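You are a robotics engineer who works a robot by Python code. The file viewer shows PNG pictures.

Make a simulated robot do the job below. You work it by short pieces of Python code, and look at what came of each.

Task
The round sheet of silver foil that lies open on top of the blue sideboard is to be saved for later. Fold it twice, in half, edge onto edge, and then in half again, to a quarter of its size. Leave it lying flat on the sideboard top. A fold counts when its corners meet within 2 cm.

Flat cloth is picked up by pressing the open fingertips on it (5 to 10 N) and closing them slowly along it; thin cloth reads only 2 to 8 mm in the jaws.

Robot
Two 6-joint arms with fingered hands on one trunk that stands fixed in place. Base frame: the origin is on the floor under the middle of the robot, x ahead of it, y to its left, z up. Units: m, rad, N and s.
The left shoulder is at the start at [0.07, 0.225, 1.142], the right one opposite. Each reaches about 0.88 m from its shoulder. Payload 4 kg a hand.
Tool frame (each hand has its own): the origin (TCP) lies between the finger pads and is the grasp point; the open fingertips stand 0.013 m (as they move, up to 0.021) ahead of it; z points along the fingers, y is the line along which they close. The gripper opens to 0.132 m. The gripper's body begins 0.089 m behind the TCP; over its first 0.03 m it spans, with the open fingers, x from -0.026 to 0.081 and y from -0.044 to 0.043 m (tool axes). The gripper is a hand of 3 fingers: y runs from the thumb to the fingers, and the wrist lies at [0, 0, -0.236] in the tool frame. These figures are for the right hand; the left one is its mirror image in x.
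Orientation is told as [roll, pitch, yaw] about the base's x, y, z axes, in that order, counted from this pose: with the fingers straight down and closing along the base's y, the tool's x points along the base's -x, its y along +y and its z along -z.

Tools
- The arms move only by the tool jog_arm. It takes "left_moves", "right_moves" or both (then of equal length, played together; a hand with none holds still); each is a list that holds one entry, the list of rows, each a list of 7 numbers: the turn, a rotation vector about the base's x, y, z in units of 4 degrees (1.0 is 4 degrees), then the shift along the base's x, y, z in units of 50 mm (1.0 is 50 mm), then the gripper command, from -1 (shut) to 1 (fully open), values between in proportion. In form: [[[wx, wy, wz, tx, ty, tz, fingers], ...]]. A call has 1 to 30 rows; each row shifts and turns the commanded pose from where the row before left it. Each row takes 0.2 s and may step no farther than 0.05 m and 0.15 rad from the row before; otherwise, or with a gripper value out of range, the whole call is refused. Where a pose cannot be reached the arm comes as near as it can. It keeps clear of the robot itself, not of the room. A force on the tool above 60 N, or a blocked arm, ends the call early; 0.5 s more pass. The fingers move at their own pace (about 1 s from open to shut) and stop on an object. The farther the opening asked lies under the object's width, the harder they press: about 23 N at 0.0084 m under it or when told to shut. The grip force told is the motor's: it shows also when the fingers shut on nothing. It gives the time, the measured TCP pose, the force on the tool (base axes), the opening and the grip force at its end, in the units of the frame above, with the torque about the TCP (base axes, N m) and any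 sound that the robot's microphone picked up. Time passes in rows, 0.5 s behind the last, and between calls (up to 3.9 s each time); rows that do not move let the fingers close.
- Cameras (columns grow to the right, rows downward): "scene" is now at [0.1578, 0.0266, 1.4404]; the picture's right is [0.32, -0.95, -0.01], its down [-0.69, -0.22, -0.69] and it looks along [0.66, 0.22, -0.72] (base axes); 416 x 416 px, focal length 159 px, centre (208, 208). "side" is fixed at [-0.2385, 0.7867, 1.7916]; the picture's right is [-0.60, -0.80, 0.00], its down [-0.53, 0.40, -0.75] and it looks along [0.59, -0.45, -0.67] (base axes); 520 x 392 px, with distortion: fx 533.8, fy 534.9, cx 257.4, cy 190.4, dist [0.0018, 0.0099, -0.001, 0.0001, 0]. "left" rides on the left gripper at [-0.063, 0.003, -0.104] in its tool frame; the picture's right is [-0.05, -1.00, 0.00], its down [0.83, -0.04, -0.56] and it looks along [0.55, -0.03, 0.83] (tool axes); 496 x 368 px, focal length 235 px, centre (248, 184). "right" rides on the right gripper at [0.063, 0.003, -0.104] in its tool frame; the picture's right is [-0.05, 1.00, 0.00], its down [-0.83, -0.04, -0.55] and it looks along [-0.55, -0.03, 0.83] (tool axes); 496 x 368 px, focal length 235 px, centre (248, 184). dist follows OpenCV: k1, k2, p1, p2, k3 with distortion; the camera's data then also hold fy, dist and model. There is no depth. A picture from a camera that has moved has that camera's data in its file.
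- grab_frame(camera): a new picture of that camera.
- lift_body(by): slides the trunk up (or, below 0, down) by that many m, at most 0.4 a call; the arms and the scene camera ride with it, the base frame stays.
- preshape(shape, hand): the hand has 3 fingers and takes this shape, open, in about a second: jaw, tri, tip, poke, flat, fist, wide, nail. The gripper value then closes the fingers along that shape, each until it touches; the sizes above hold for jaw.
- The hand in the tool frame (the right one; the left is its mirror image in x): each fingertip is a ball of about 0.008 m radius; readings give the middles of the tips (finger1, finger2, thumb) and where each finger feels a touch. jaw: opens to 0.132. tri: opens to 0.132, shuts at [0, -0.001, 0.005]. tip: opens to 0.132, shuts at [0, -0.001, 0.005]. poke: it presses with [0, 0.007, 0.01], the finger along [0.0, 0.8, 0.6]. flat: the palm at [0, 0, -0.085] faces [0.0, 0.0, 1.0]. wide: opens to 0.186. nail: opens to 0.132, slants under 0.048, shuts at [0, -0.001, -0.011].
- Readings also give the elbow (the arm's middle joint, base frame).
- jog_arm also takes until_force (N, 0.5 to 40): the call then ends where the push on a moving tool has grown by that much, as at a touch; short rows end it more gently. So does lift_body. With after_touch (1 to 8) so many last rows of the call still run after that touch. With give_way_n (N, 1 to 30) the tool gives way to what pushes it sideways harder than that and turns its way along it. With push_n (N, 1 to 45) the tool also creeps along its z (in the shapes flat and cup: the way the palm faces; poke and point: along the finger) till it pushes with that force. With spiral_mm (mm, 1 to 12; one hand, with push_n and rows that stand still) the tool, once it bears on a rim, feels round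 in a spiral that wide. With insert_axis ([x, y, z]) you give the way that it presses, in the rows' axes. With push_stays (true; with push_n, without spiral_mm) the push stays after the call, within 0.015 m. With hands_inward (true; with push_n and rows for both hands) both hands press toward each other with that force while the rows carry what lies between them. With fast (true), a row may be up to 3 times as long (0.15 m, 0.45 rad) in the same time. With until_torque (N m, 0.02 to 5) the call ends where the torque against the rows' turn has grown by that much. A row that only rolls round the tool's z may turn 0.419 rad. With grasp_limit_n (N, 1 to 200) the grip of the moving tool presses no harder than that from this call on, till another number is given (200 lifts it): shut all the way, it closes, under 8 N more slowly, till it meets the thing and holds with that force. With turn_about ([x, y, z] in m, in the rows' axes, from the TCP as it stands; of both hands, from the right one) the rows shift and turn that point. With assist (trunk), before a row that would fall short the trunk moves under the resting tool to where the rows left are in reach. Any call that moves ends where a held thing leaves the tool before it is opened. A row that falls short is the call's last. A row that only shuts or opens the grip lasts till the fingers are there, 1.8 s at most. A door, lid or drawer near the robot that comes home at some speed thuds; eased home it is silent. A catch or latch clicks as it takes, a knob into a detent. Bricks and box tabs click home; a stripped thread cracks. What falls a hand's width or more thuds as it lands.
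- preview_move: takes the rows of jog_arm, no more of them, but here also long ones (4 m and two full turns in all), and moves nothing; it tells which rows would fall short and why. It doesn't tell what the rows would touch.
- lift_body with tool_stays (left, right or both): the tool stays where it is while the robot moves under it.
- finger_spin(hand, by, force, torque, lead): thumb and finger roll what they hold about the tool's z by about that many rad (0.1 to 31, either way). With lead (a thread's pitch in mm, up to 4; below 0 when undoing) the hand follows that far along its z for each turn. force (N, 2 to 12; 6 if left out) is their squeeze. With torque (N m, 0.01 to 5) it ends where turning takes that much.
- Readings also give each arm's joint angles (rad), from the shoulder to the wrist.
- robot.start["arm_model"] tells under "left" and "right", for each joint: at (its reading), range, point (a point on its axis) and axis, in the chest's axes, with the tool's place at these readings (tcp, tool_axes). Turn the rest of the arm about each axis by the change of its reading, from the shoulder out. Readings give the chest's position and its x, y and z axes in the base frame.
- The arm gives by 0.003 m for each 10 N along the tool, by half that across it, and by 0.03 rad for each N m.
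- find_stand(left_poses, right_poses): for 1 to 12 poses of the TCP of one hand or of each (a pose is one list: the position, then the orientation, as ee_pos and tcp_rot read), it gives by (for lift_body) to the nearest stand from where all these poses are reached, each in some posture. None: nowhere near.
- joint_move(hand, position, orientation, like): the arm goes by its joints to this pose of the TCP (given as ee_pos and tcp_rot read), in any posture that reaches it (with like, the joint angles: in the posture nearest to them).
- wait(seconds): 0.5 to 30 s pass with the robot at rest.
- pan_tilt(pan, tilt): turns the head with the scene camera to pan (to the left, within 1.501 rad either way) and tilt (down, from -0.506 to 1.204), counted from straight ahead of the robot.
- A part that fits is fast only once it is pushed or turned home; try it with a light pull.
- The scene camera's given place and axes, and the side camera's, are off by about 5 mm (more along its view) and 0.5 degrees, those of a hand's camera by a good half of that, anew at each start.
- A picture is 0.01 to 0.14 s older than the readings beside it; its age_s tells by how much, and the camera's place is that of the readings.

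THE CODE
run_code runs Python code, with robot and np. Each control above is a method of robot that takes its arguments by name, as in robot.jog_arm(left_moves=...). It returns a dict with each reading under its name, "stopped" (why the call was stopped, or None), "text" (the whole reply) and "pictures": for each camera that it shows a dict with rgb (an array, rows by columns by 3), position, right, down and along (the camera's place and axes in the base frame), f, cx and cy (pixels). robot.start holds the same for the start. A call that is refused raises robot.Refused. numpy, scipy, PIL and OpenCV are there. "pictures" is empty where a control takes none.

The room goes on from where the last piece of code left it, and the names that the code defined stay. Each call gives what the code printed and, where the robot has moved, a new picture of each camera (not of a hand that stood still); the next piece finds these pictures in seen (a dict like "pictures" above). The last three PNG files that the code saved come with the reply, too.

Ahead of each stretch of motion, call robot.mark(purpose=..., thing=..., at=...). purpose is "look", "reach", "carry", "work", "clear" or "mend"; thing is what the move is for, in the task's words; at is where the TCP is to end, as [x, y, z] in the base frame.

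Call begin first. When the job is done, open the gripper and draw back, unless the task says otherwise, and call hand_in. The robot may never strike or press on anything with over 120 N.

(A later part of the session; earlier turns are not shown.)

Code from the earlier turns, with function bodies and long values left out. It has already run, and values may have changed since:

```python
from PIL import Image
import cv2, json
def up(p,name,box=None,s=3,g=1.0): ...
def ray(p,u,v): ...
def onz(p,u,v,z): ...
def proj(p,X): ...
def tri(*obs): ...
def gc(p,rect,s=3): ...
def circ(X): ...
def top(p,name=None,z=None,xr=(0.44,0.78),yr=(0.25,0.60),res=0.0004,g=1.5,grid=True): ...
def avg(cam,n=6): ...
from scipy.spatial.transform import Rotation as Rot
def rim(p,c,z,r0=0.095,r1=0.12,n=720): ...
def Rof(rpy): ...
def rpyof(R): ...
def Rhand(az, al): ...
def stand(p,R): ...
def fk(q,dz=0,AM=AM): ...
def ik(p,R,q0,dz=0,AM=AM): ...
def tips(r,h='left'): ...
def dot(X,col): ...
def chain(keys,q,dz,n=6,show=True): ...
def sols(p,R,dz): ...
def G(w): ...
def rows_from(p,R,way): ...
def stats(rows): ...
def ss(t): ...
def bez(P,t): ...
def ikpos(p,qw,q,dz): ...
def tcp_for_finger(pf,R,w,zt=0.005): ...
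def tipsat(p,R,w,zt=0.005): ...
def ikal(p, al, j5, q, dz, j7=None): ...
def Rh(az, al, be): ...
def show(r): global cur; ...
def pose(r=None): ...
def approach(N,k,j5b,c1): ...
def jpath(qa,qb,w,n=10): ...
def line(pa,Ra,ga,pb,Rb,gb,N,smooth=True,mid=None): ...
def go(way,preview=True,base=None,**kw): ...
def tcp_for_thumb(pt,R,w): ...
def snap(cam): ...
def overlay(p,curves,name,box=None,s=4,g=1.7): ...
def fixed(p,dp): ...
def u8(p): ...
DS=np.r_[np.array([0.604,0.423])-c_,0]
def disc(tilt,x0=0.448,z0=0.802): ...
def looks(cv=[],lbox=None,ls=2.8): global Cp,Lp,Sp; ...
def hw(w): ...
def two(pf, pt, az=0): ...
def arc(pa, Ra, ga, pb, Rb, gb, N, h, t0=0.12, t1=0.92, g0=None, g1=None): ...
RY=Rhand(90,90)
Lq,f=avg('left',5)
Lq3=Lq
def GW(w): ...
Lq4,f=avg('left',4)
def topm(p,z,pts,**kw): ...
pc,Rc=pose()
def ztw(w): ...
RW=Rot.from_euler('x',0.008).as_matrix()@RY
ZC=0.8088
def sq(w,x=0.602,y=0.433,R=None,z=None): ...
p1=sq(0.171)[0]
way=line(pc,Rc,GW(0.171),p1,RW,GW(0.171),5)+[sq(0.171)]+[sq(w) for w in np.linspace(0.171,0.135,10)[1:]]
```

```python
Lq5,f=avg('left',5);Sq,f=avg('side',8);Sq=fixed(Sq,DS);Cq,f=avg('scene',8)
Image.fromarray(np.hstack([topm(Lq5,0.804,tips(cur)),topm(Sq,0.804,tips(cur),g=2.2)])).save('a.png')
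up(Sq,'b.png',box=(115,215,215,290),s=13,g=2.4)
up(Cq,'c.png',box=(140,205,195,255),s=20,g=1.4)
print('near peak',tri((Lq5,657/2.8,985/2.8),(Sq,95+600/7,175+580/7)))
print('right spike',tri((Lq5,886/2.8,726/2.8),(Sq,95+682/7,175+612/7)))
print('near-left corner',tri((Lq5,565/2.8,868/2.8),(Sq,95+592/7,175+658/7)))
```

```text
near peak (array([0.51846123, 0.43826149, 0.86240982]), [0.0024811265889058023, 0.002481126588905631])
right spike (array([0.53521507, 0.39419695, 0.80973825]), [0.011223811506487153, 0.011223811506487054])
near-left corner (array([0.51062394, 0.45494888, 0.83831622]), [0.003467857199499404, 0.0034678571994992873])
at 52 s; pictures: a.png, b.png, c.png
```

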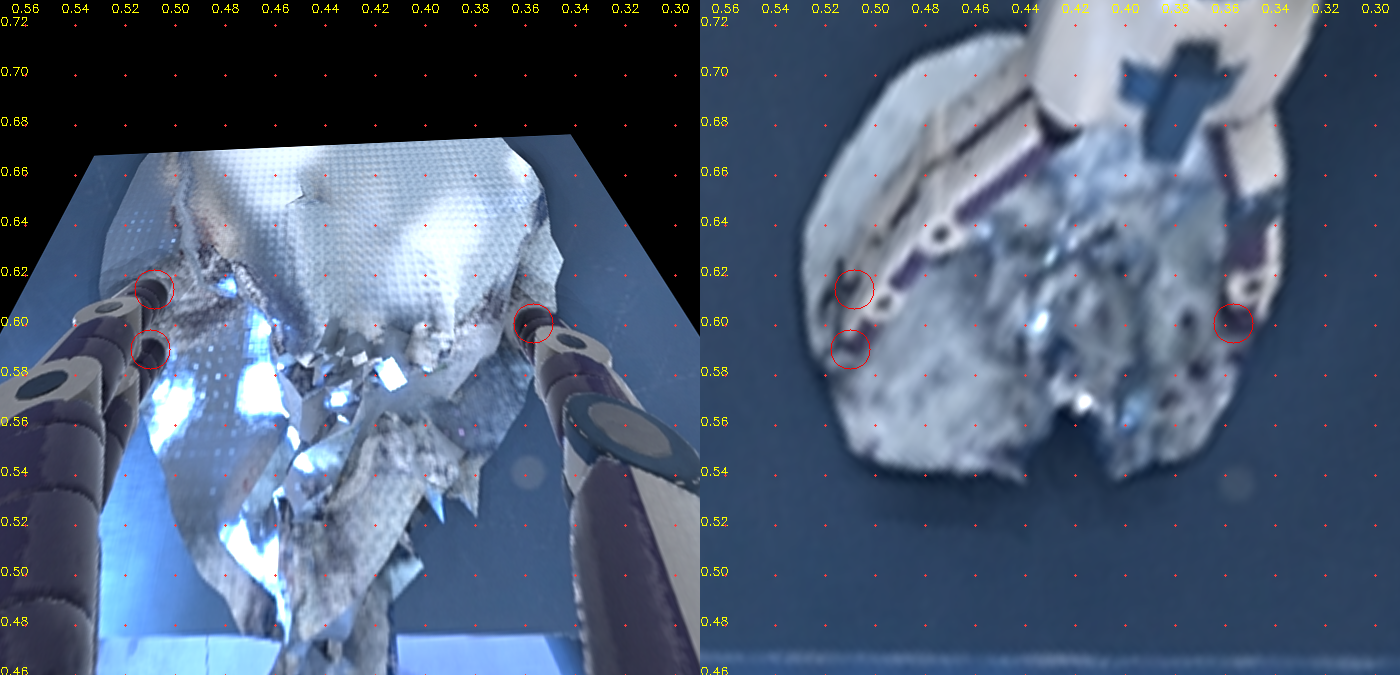

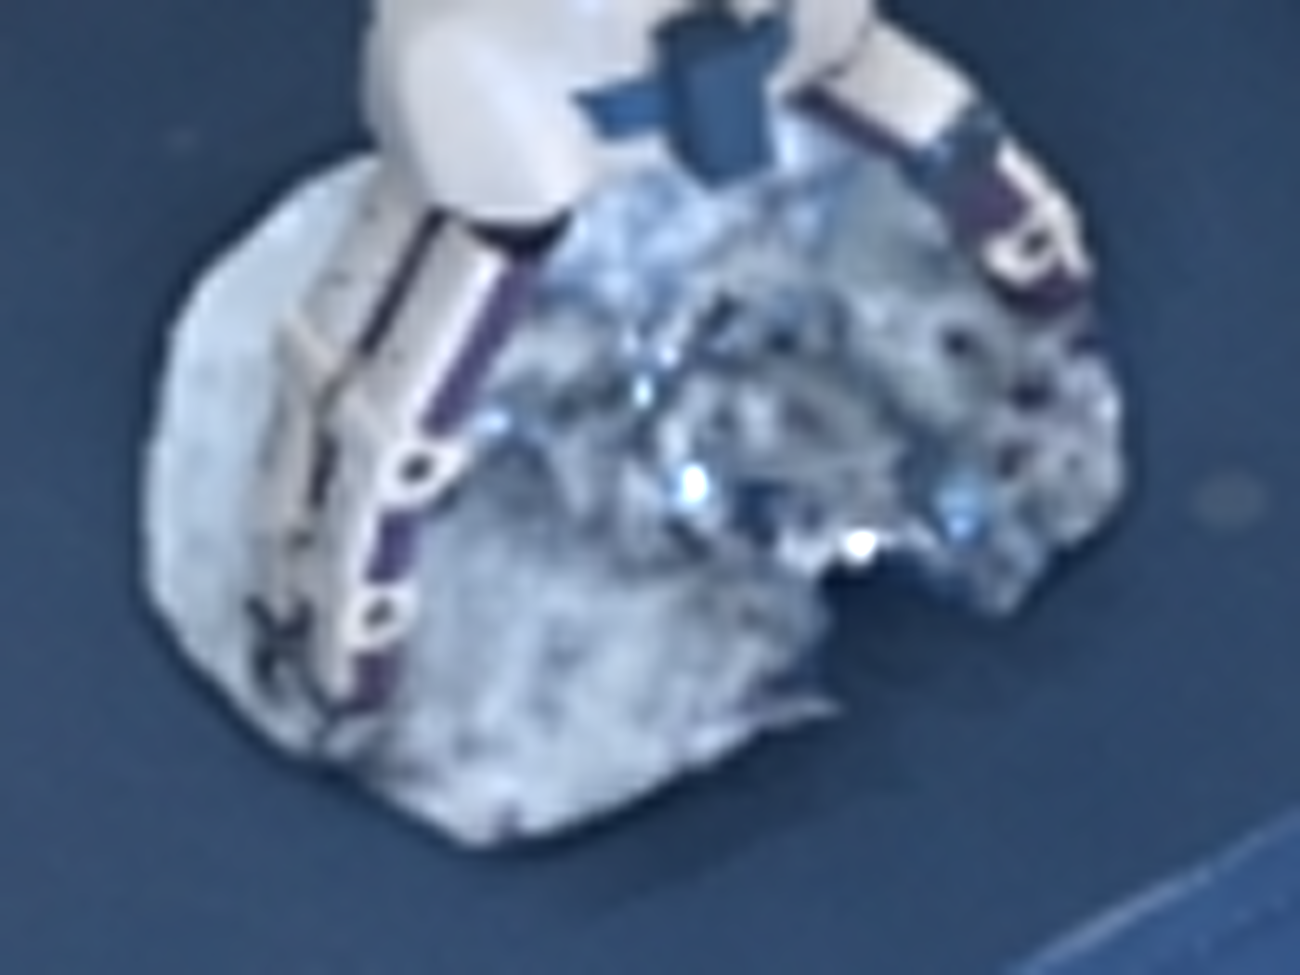

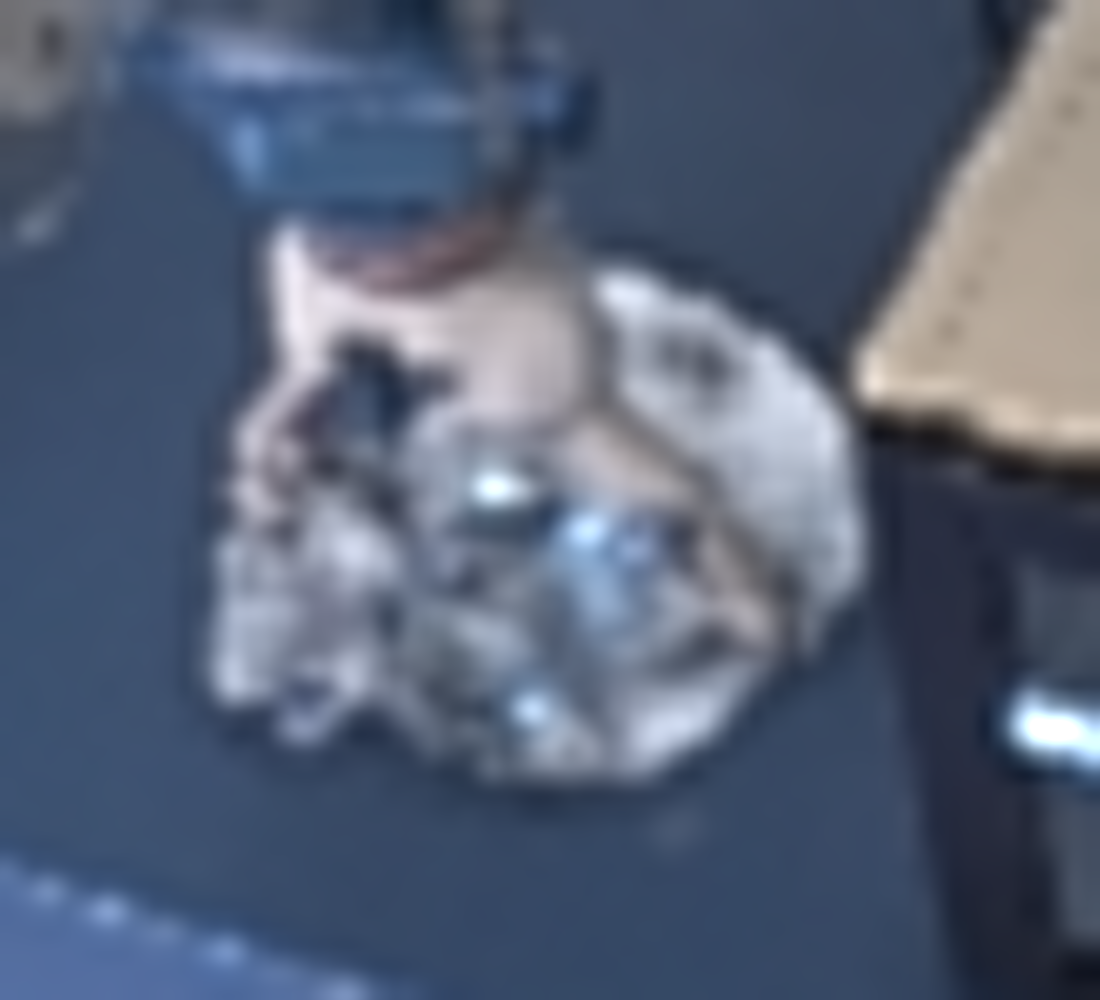

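```python
pc,Rc=pose()
robot.mark(purpose='mend',thing='silver foil: take its left and right edges anew after the tips slid',at=[0.622,0.437,0.794])
RW2=Rot.from_euler('x',0.018).as_matrix()@RY
way=[(pc+[0,0,0.006],RW,GW(0.135)),(pc+[0.001,0,0.013],RW,GW(0.135))]
for t,w in zip(np.linspace(0,1,6)[1:],np.linspace(0.135,0.186,6)[1:]):
    way.append((np.array([0.6025+0.0195*ss(t),0.4333+0.004*t,0.827+ztw(w)-0.003*t]),RW2,GW(w)))
r=go(way)
Lq6,f=avg('left',3);Sq,f=avg('side',5);Sq=fixed(Sq,DS)
Image.fromarray(np.hstack([topm(Lq6,0.804,tips(cur)),topm(Sq,0.804,tips(cur),g=2.2)])).save('a.png')
up(Lq6,'b.png',s=2.8,g=1.6);up(Sq,'c.png',box=(115,215,215,290),s=13,g=2.4)
```

```text
stopped: None
time 54.6; ee_pos [0.6212, 0.4382, 0.8119]; tcp_rot [0.019, 0.002, 0.006]; wrist_force [-0.5, -0.2, 0.5]; torque [-0.03, 0.01, -0.02]; width 0.1851; grasp_force 0.1; fingertips [[-0.0119, 0.1021, -0.0131], [0.0124, 0.1015, -0.0135], [0.0, -0.1005, -0.0146]]; joint angles [1.562, 0.374, 0.0, 0.763, -0.01, -0.778, 1.211]; chest position [0.024, -0.0004, 1.292]
tips [[0.6325, 0.5401, 0.8269], [0.6082, 0.5393, 0.8274], [0.6218, 0.3374, 0.8246]]
  > left joints allow a turn about the tool's z of: [4.189, -1.745]
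at 55 s; pictures: scene, left, side, a.png, b.png, c.png
```

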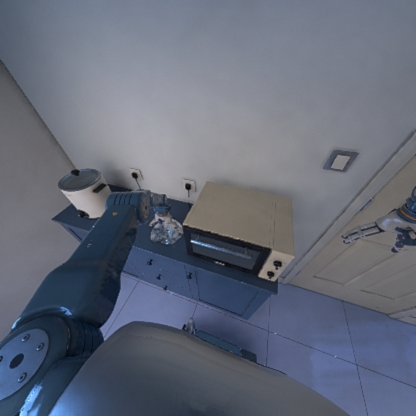

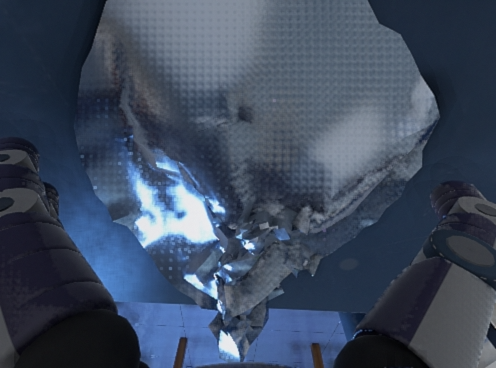

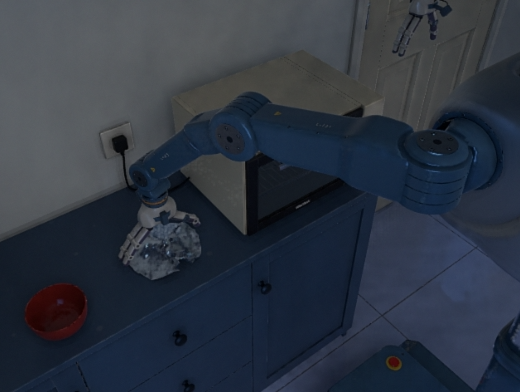

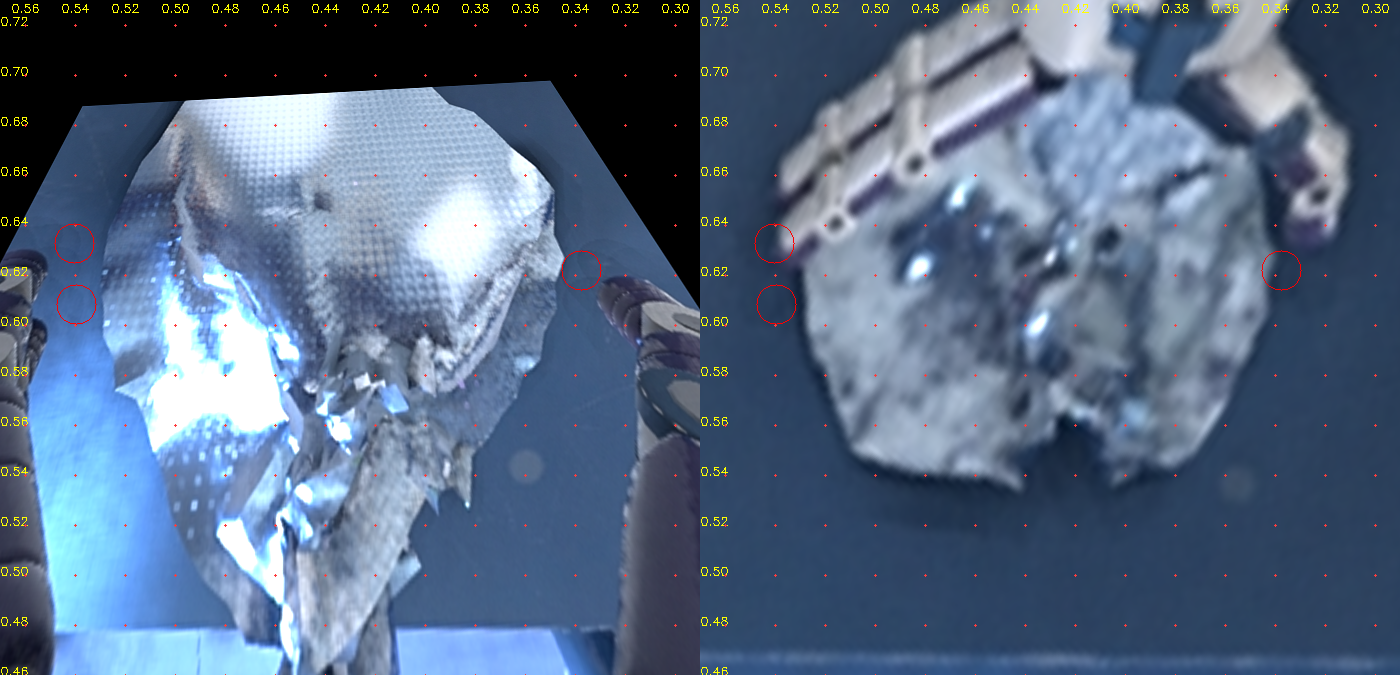

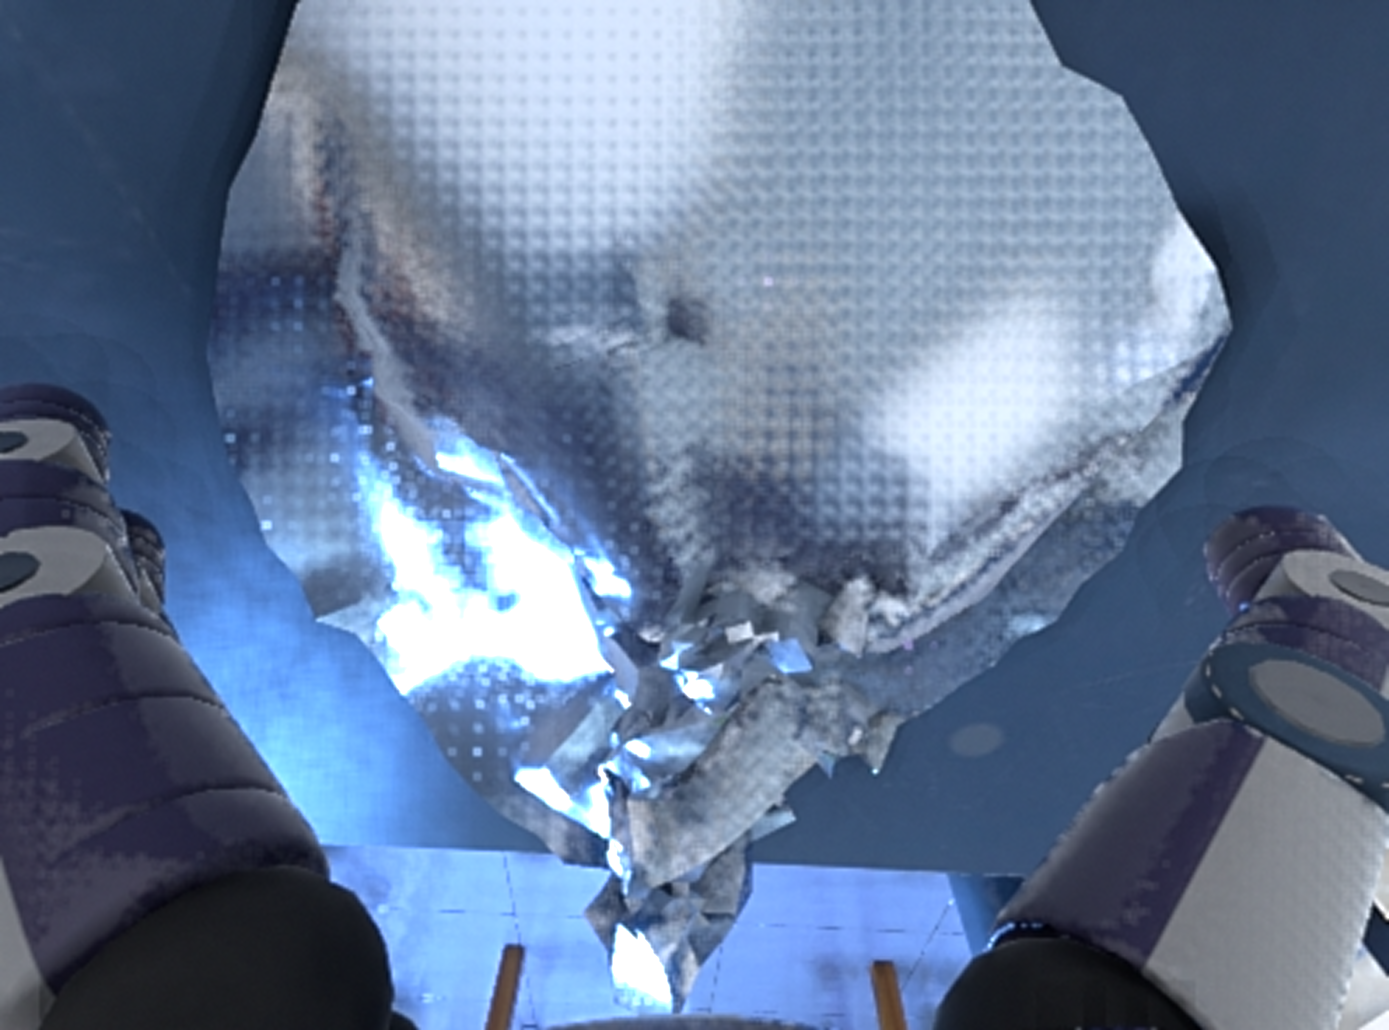

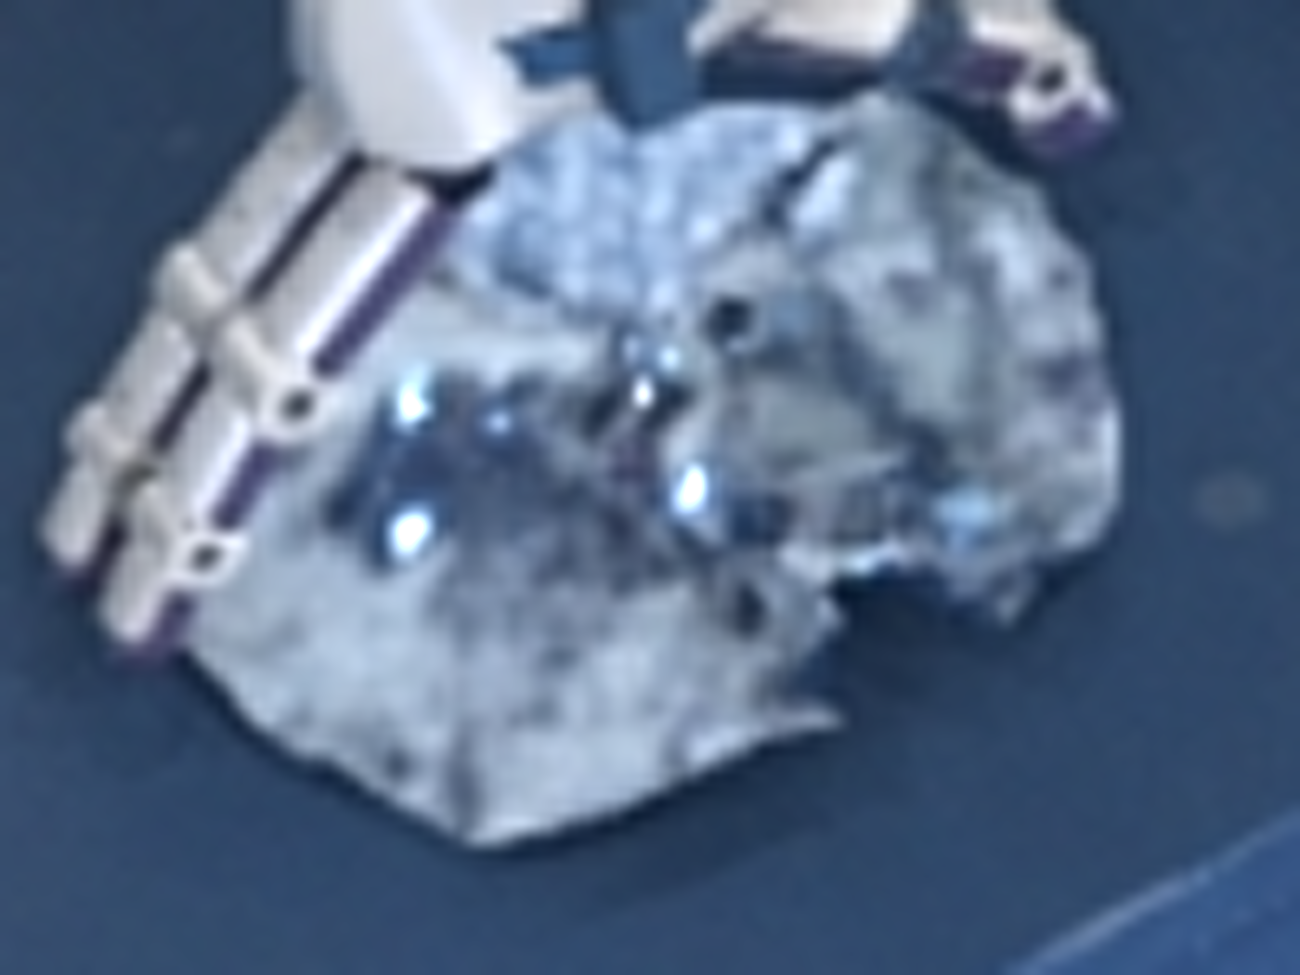

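```python
pc,Rc=pose()
RW=Rot.from_euler('x',0.007).as_matrix()@RY
def ztw(w): return float(np.interp(w,[0.0,0.12,0.1344,0.14,0.15,0.16,0.171,0.186],[0.005,0.005,0.0037,0.0023,-0.0007,-0.004,-0.0085,-0.014]))
ZC=0.8076
robot.mark(purpose='work',thing='silver foil: first fold, left edge to right edge',at=[0.622,0.437,0.812])
s1=lambda w:sq(w,0.622,0.4372)
way=line(pc,Rc,1,s1(0.186)[0],RW,1,5)+[s1(w) for w in np.linspace(0.186,0.136,12)[1:]]
r=go(way)
def looks2(z=0.804,sbox=(115,205,215,290),xr=(0.46,0.73),yr=(0.29,0.57)):
    global Lq,Sq
    Lq,f=avg('left',3);Sq,f=avg('side',5);Sq=fixed(Sq,DS)
    Image.fromarray(np.hstack([topm(Lq,z,tips(cur),xr=xr,yr=yr),topm(Sq,z,tips(cur),g=2.2,xr=xr,yr=yr)])).save('a.png')
    up(Lq,'b.png',s=2.8,g=1.6);up(Sq,'c.png',box=sbox,s=1200//(sbox[2]-sbox[0]),g=2.4)
looks2()
```

```text
stopped: None
time 59.0; ee_pos [0.6235, 0.4363, 0.8105]; tcp_rot [0.003, 0.002, -0.002]; wrist_force [-0.4, -0.4, 2.6]; torque [-0.11, -0.02, 0.0]; width 0.1324; grasp_force 3.2; fingertips [[-0.012, 0.0746, 0.0058], [0.0115, 0.0747, 0.0048], [-0.0002, -0.0741, 0.0031]]; joint angles [1.546, 0.374, 0.0, 0.726, 0.017, -0.806, 1.182]; chest position [0.0236, -0.0008, 1.2921]
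tips [[0.6356, 0.5109, 0.8049], [0.6121, 0.511, 0.8059], [0.6235, 0.3622, 0.8072]]
  > left_touch: [[-0.0119, 0.0743, 0.0125], -, [-0.0003, -0.0737, 0.0121]]
  > left joints allow a turn about the tool's z of: [4.189, -1.745]
at 59 s; pictures: scene, left, side, a.png, b.png, c.png
```

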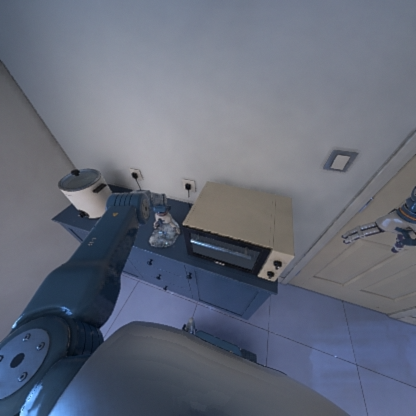

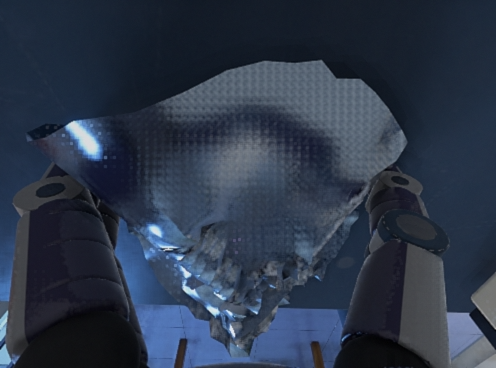

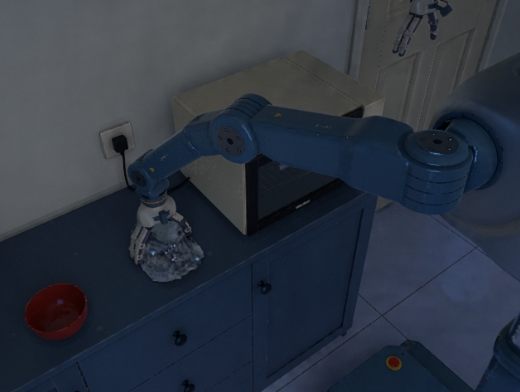

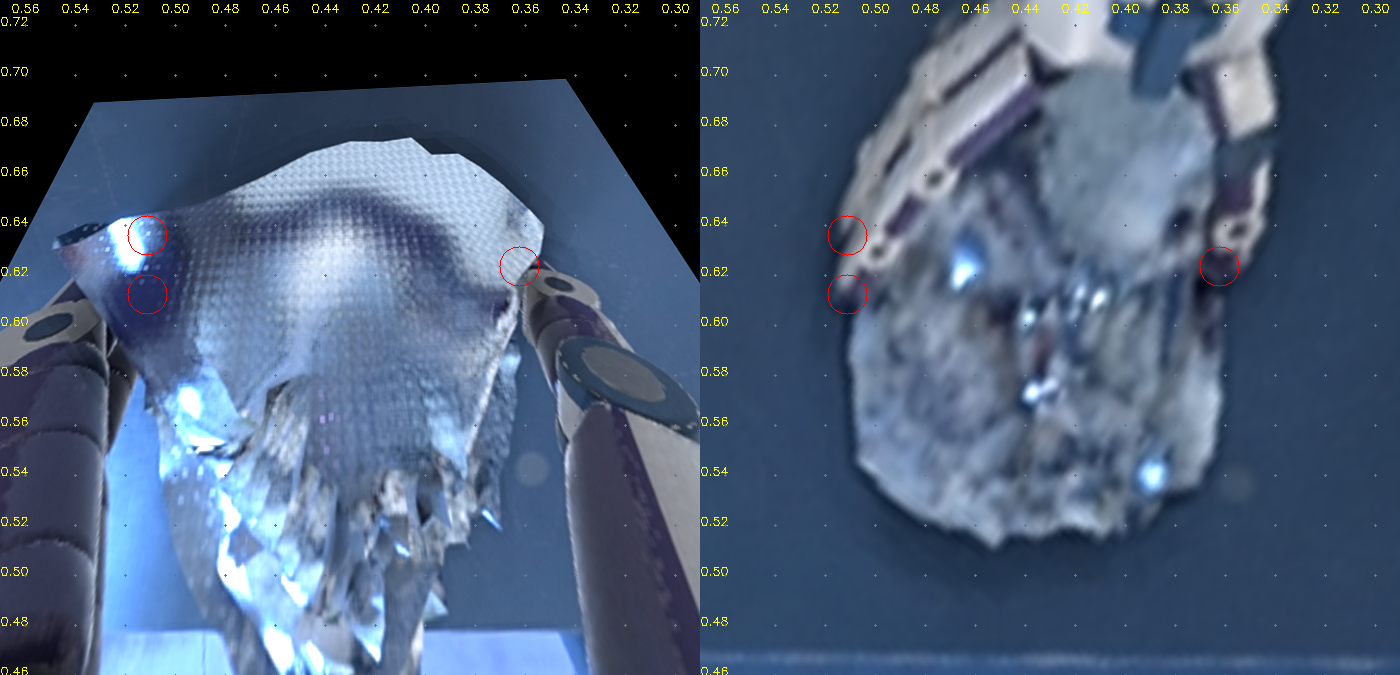

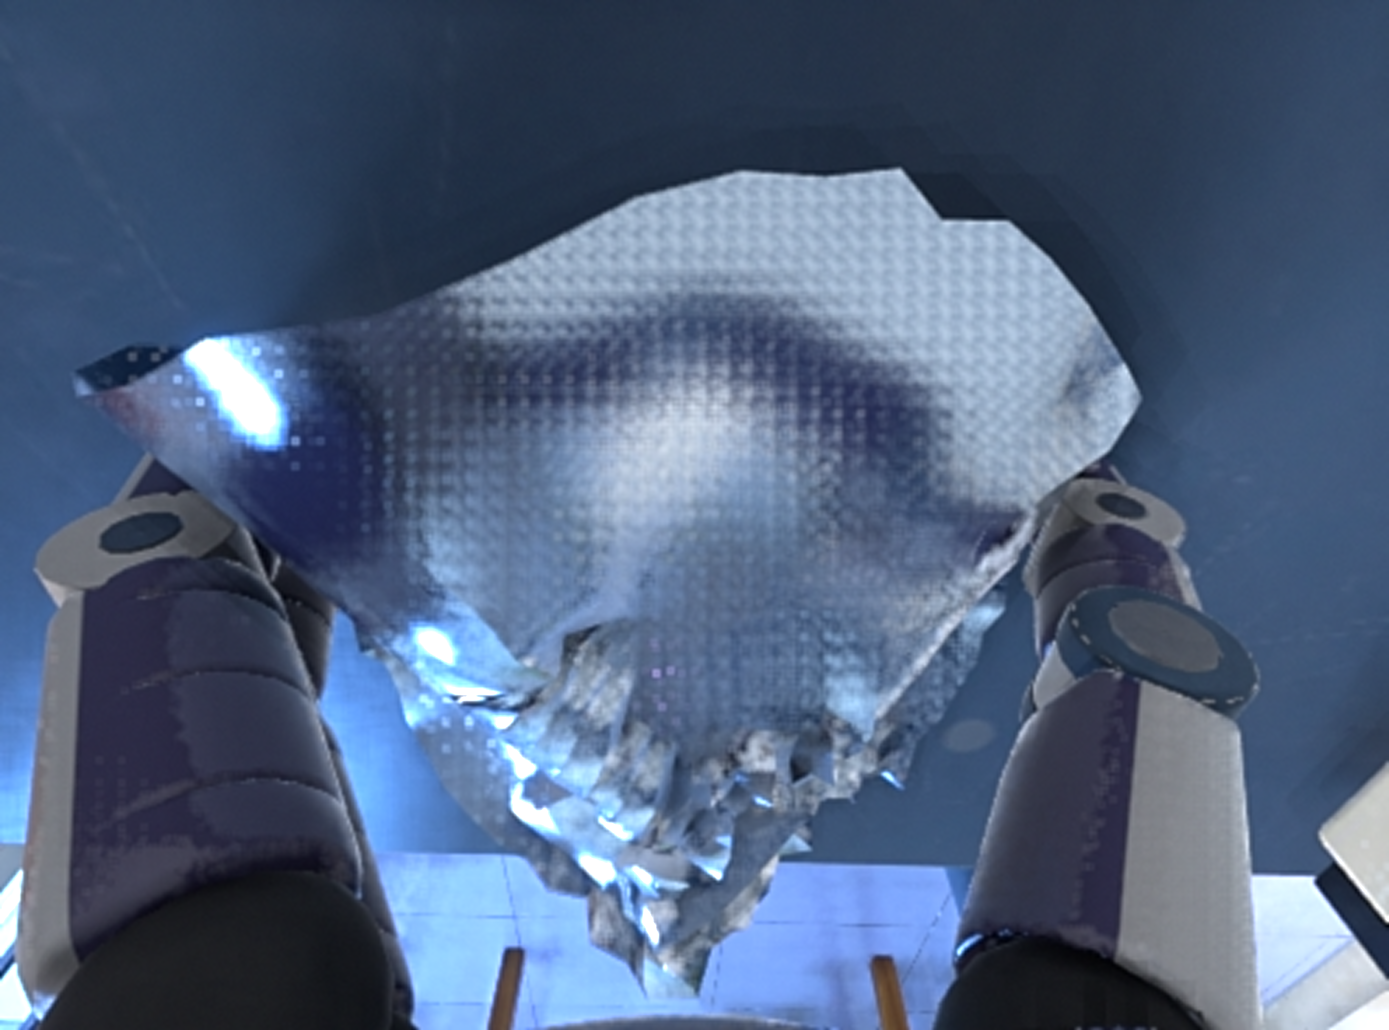

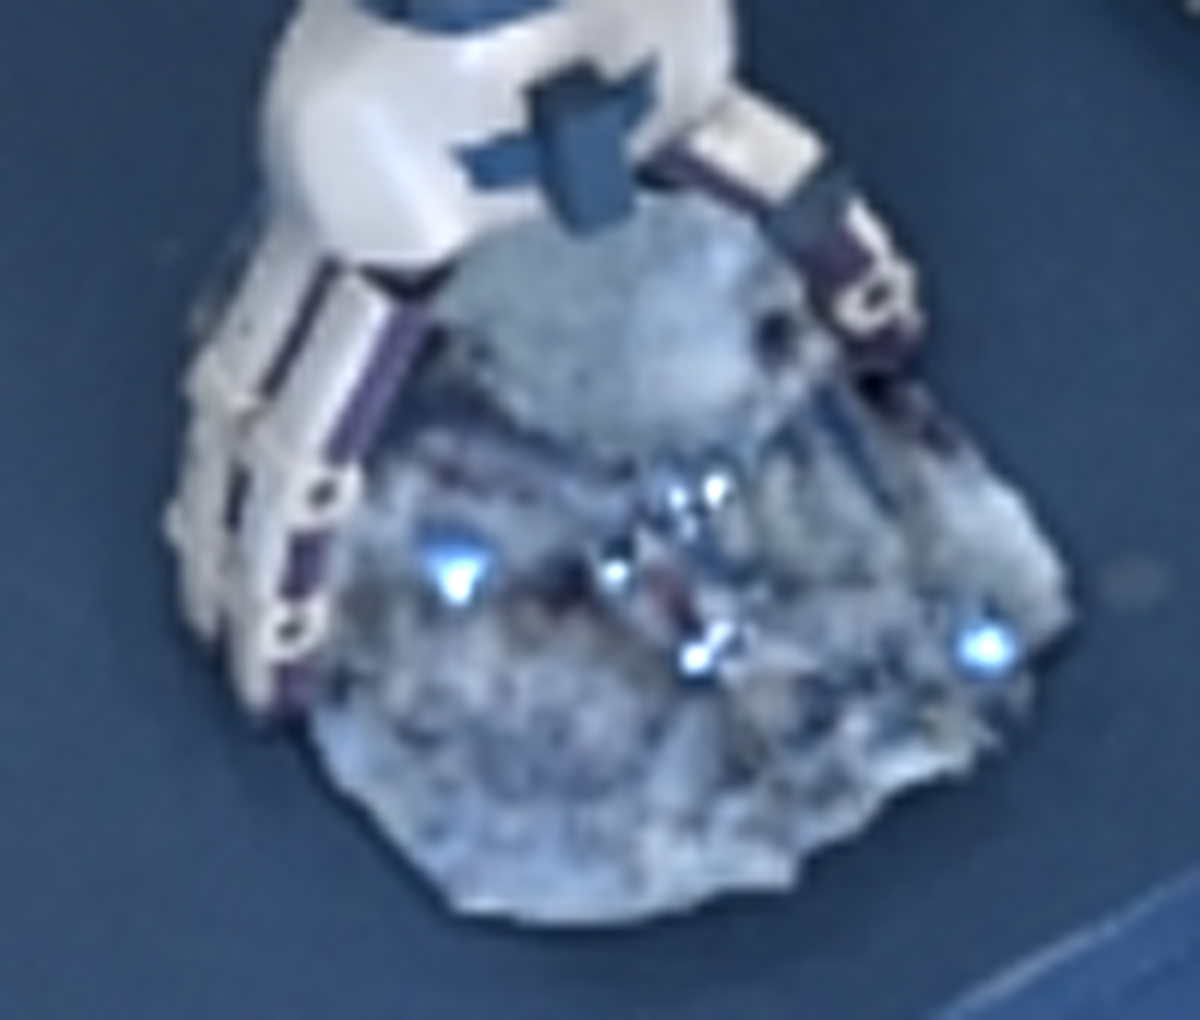

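```python
Lq7,f=avg('left',6);Sq7,f=avg('side',10);Sq7=fixed(Sq7,DS);Cq7,f=avg('scene',10)
overlay(Cq7,[(tips(cur),(255,0,0))],'c.png',box=(138,205,193,255),s=20,g=1.4)
up(Lq7,'a.png',box=(0,40,440,368),s=3.2,g=2.3)
overlay(Sq7,[(tips(cur),(255,0,0))],'b.png',box=(115,205,215,290),s=12,g=2.8)
```

```text
at 59 s; pictures: c.png, a.png, b.png
```

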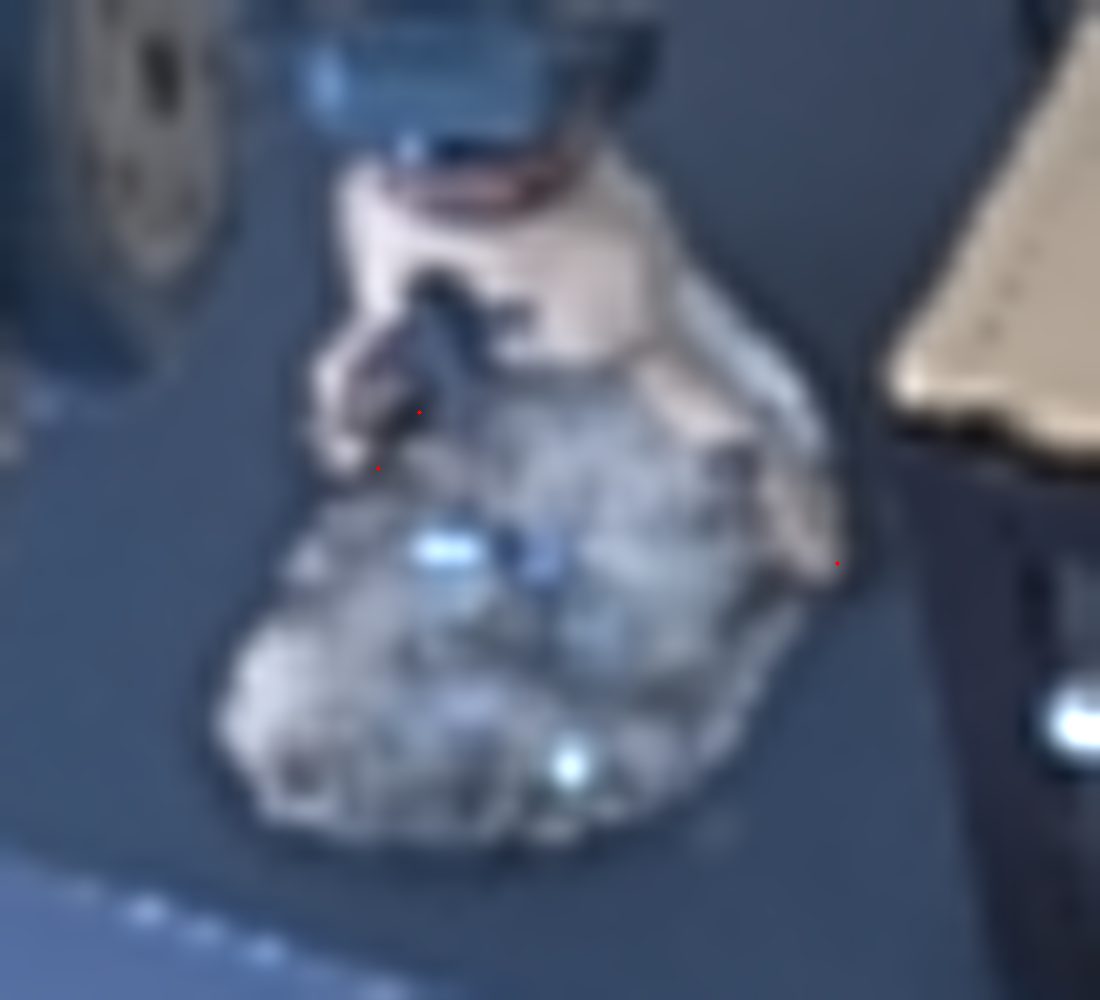

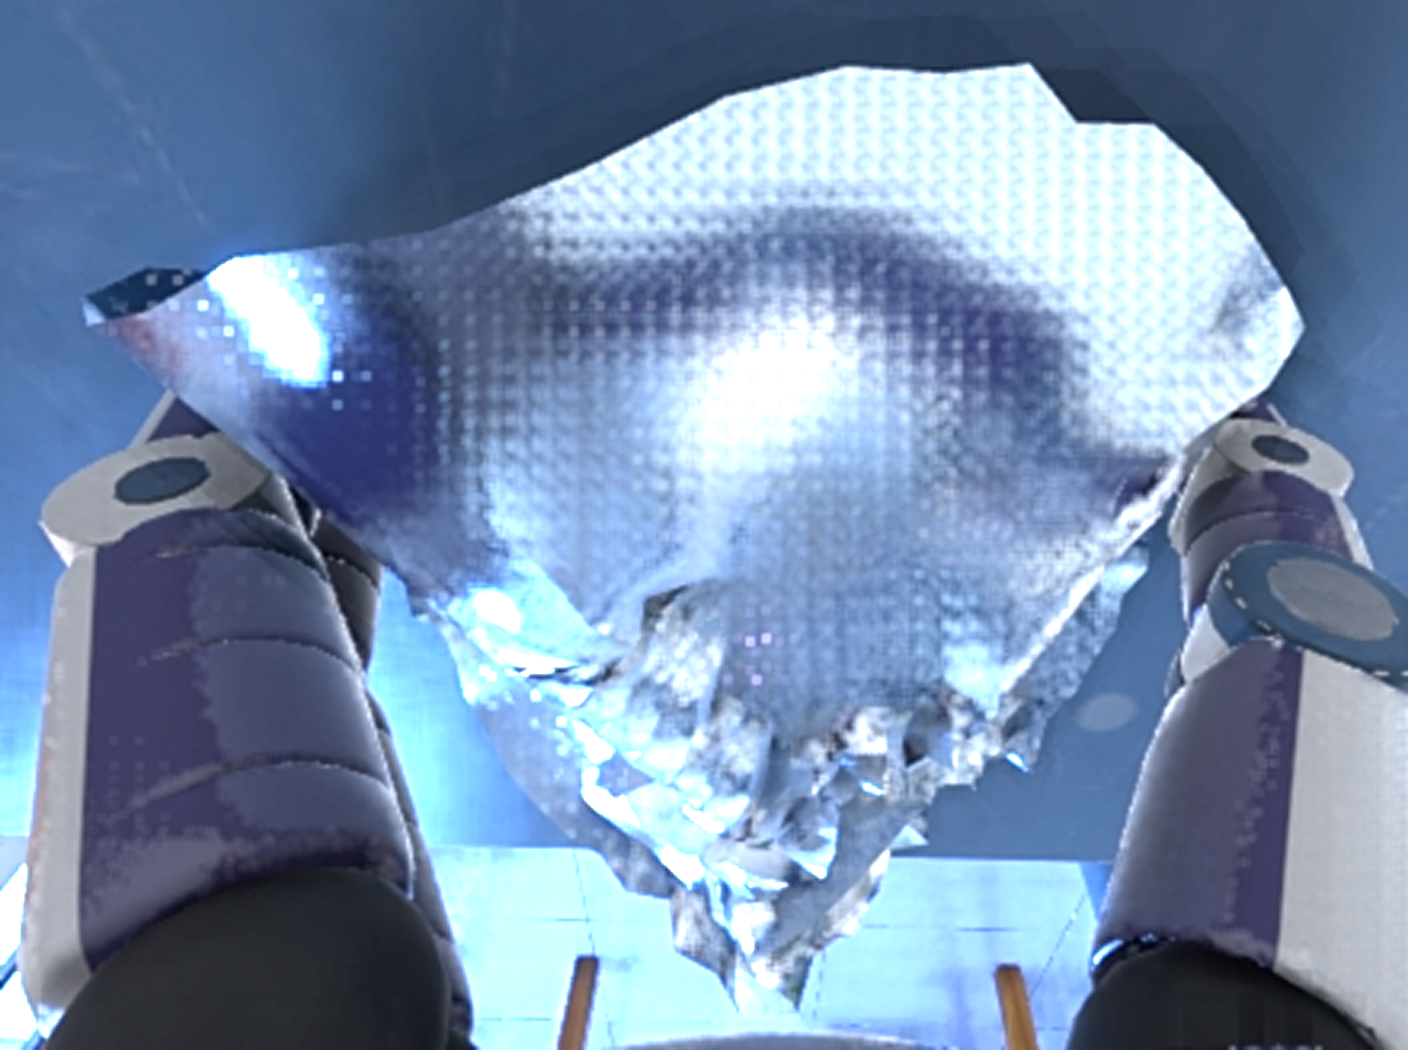

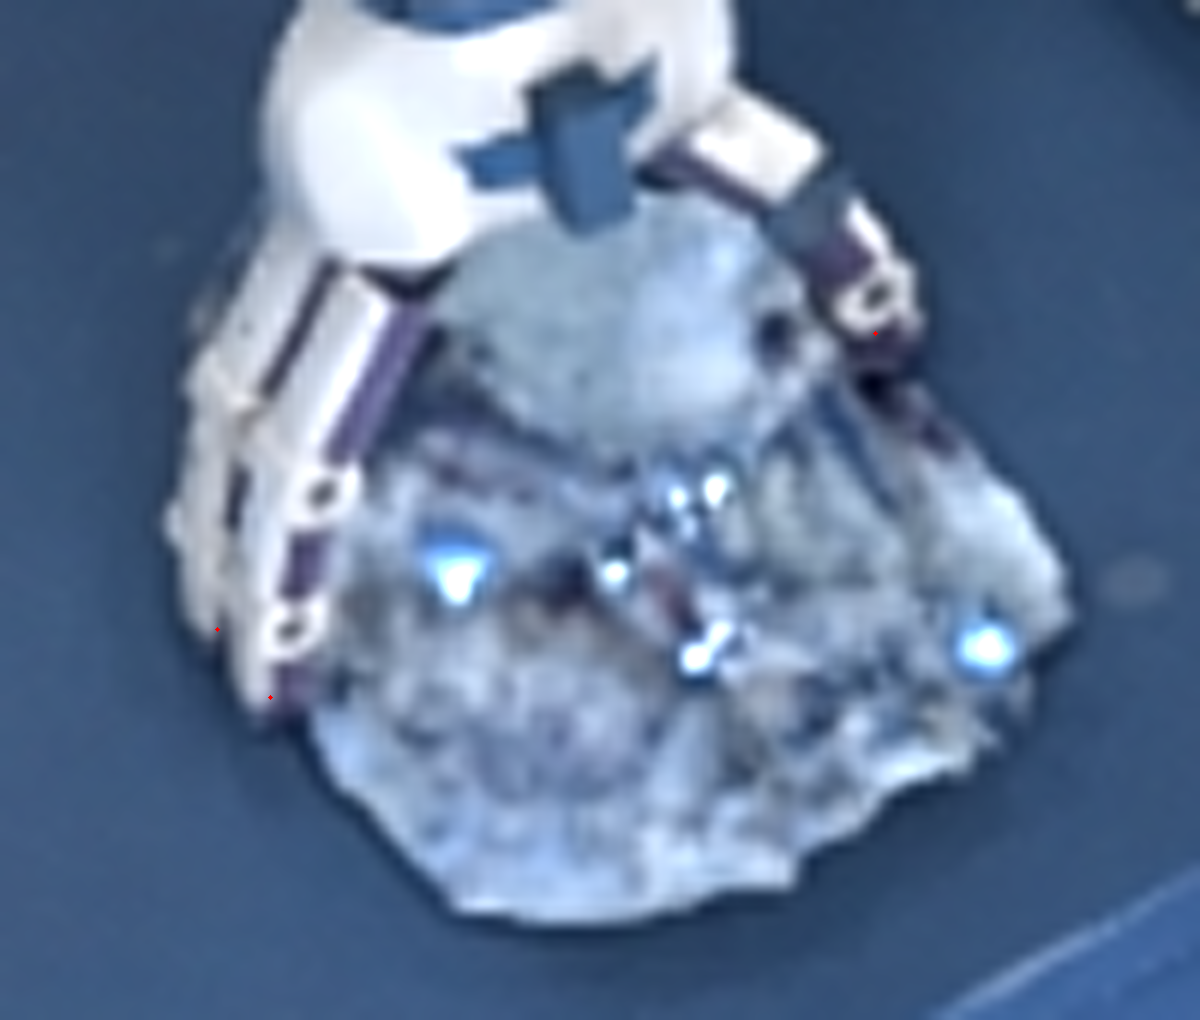

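```python
pc,Rc=pose()
robot.mark(purpose='mend',thing='silver foil: undo the two side ridges',at=[0.622,0.437,0.80])
ZC=0.8076
way=[sq(w,0.623,0.4368) for w in np.linspace(0.136,0.176,9)[1:]]
r=go(way)
looks2()
```

```text
stopped: None
time 61.5; ee_pos [0.6212, 0.4378, 0.7973]; tcp_rot [0.01, -0.003, 0.001]; wrist_force [-0.5, -0.9, 1.4]; torque [0.01, 0.0, 0.0]; width 0.1765; grasp_force 0.1; fingertips [[-0.0122, 0.0959, -0.0095], [0.0123, 0.0971, -0.0088], [0.0, -0.0978, -0.0117]]; joint angles [1.503, 0.368, 0.0, 0.691, 0.033, -0.792, 1.182]; chest position [0.0239, -0.0005, 1.292]
tips [[0.6333, 0.5336, 0.8078], [0.6088, 0.5348, 0.807], [0.6213, 0.3399, 0.808]]
  > left_touch: [-, -, [-0.0002, -0.0974, -0.0046]]
  > left joints allow a turn about the tool's z of: [4.189, -1.745]
at 61 s; pictures: scene, left, side, a.png, b.png, c.png
```

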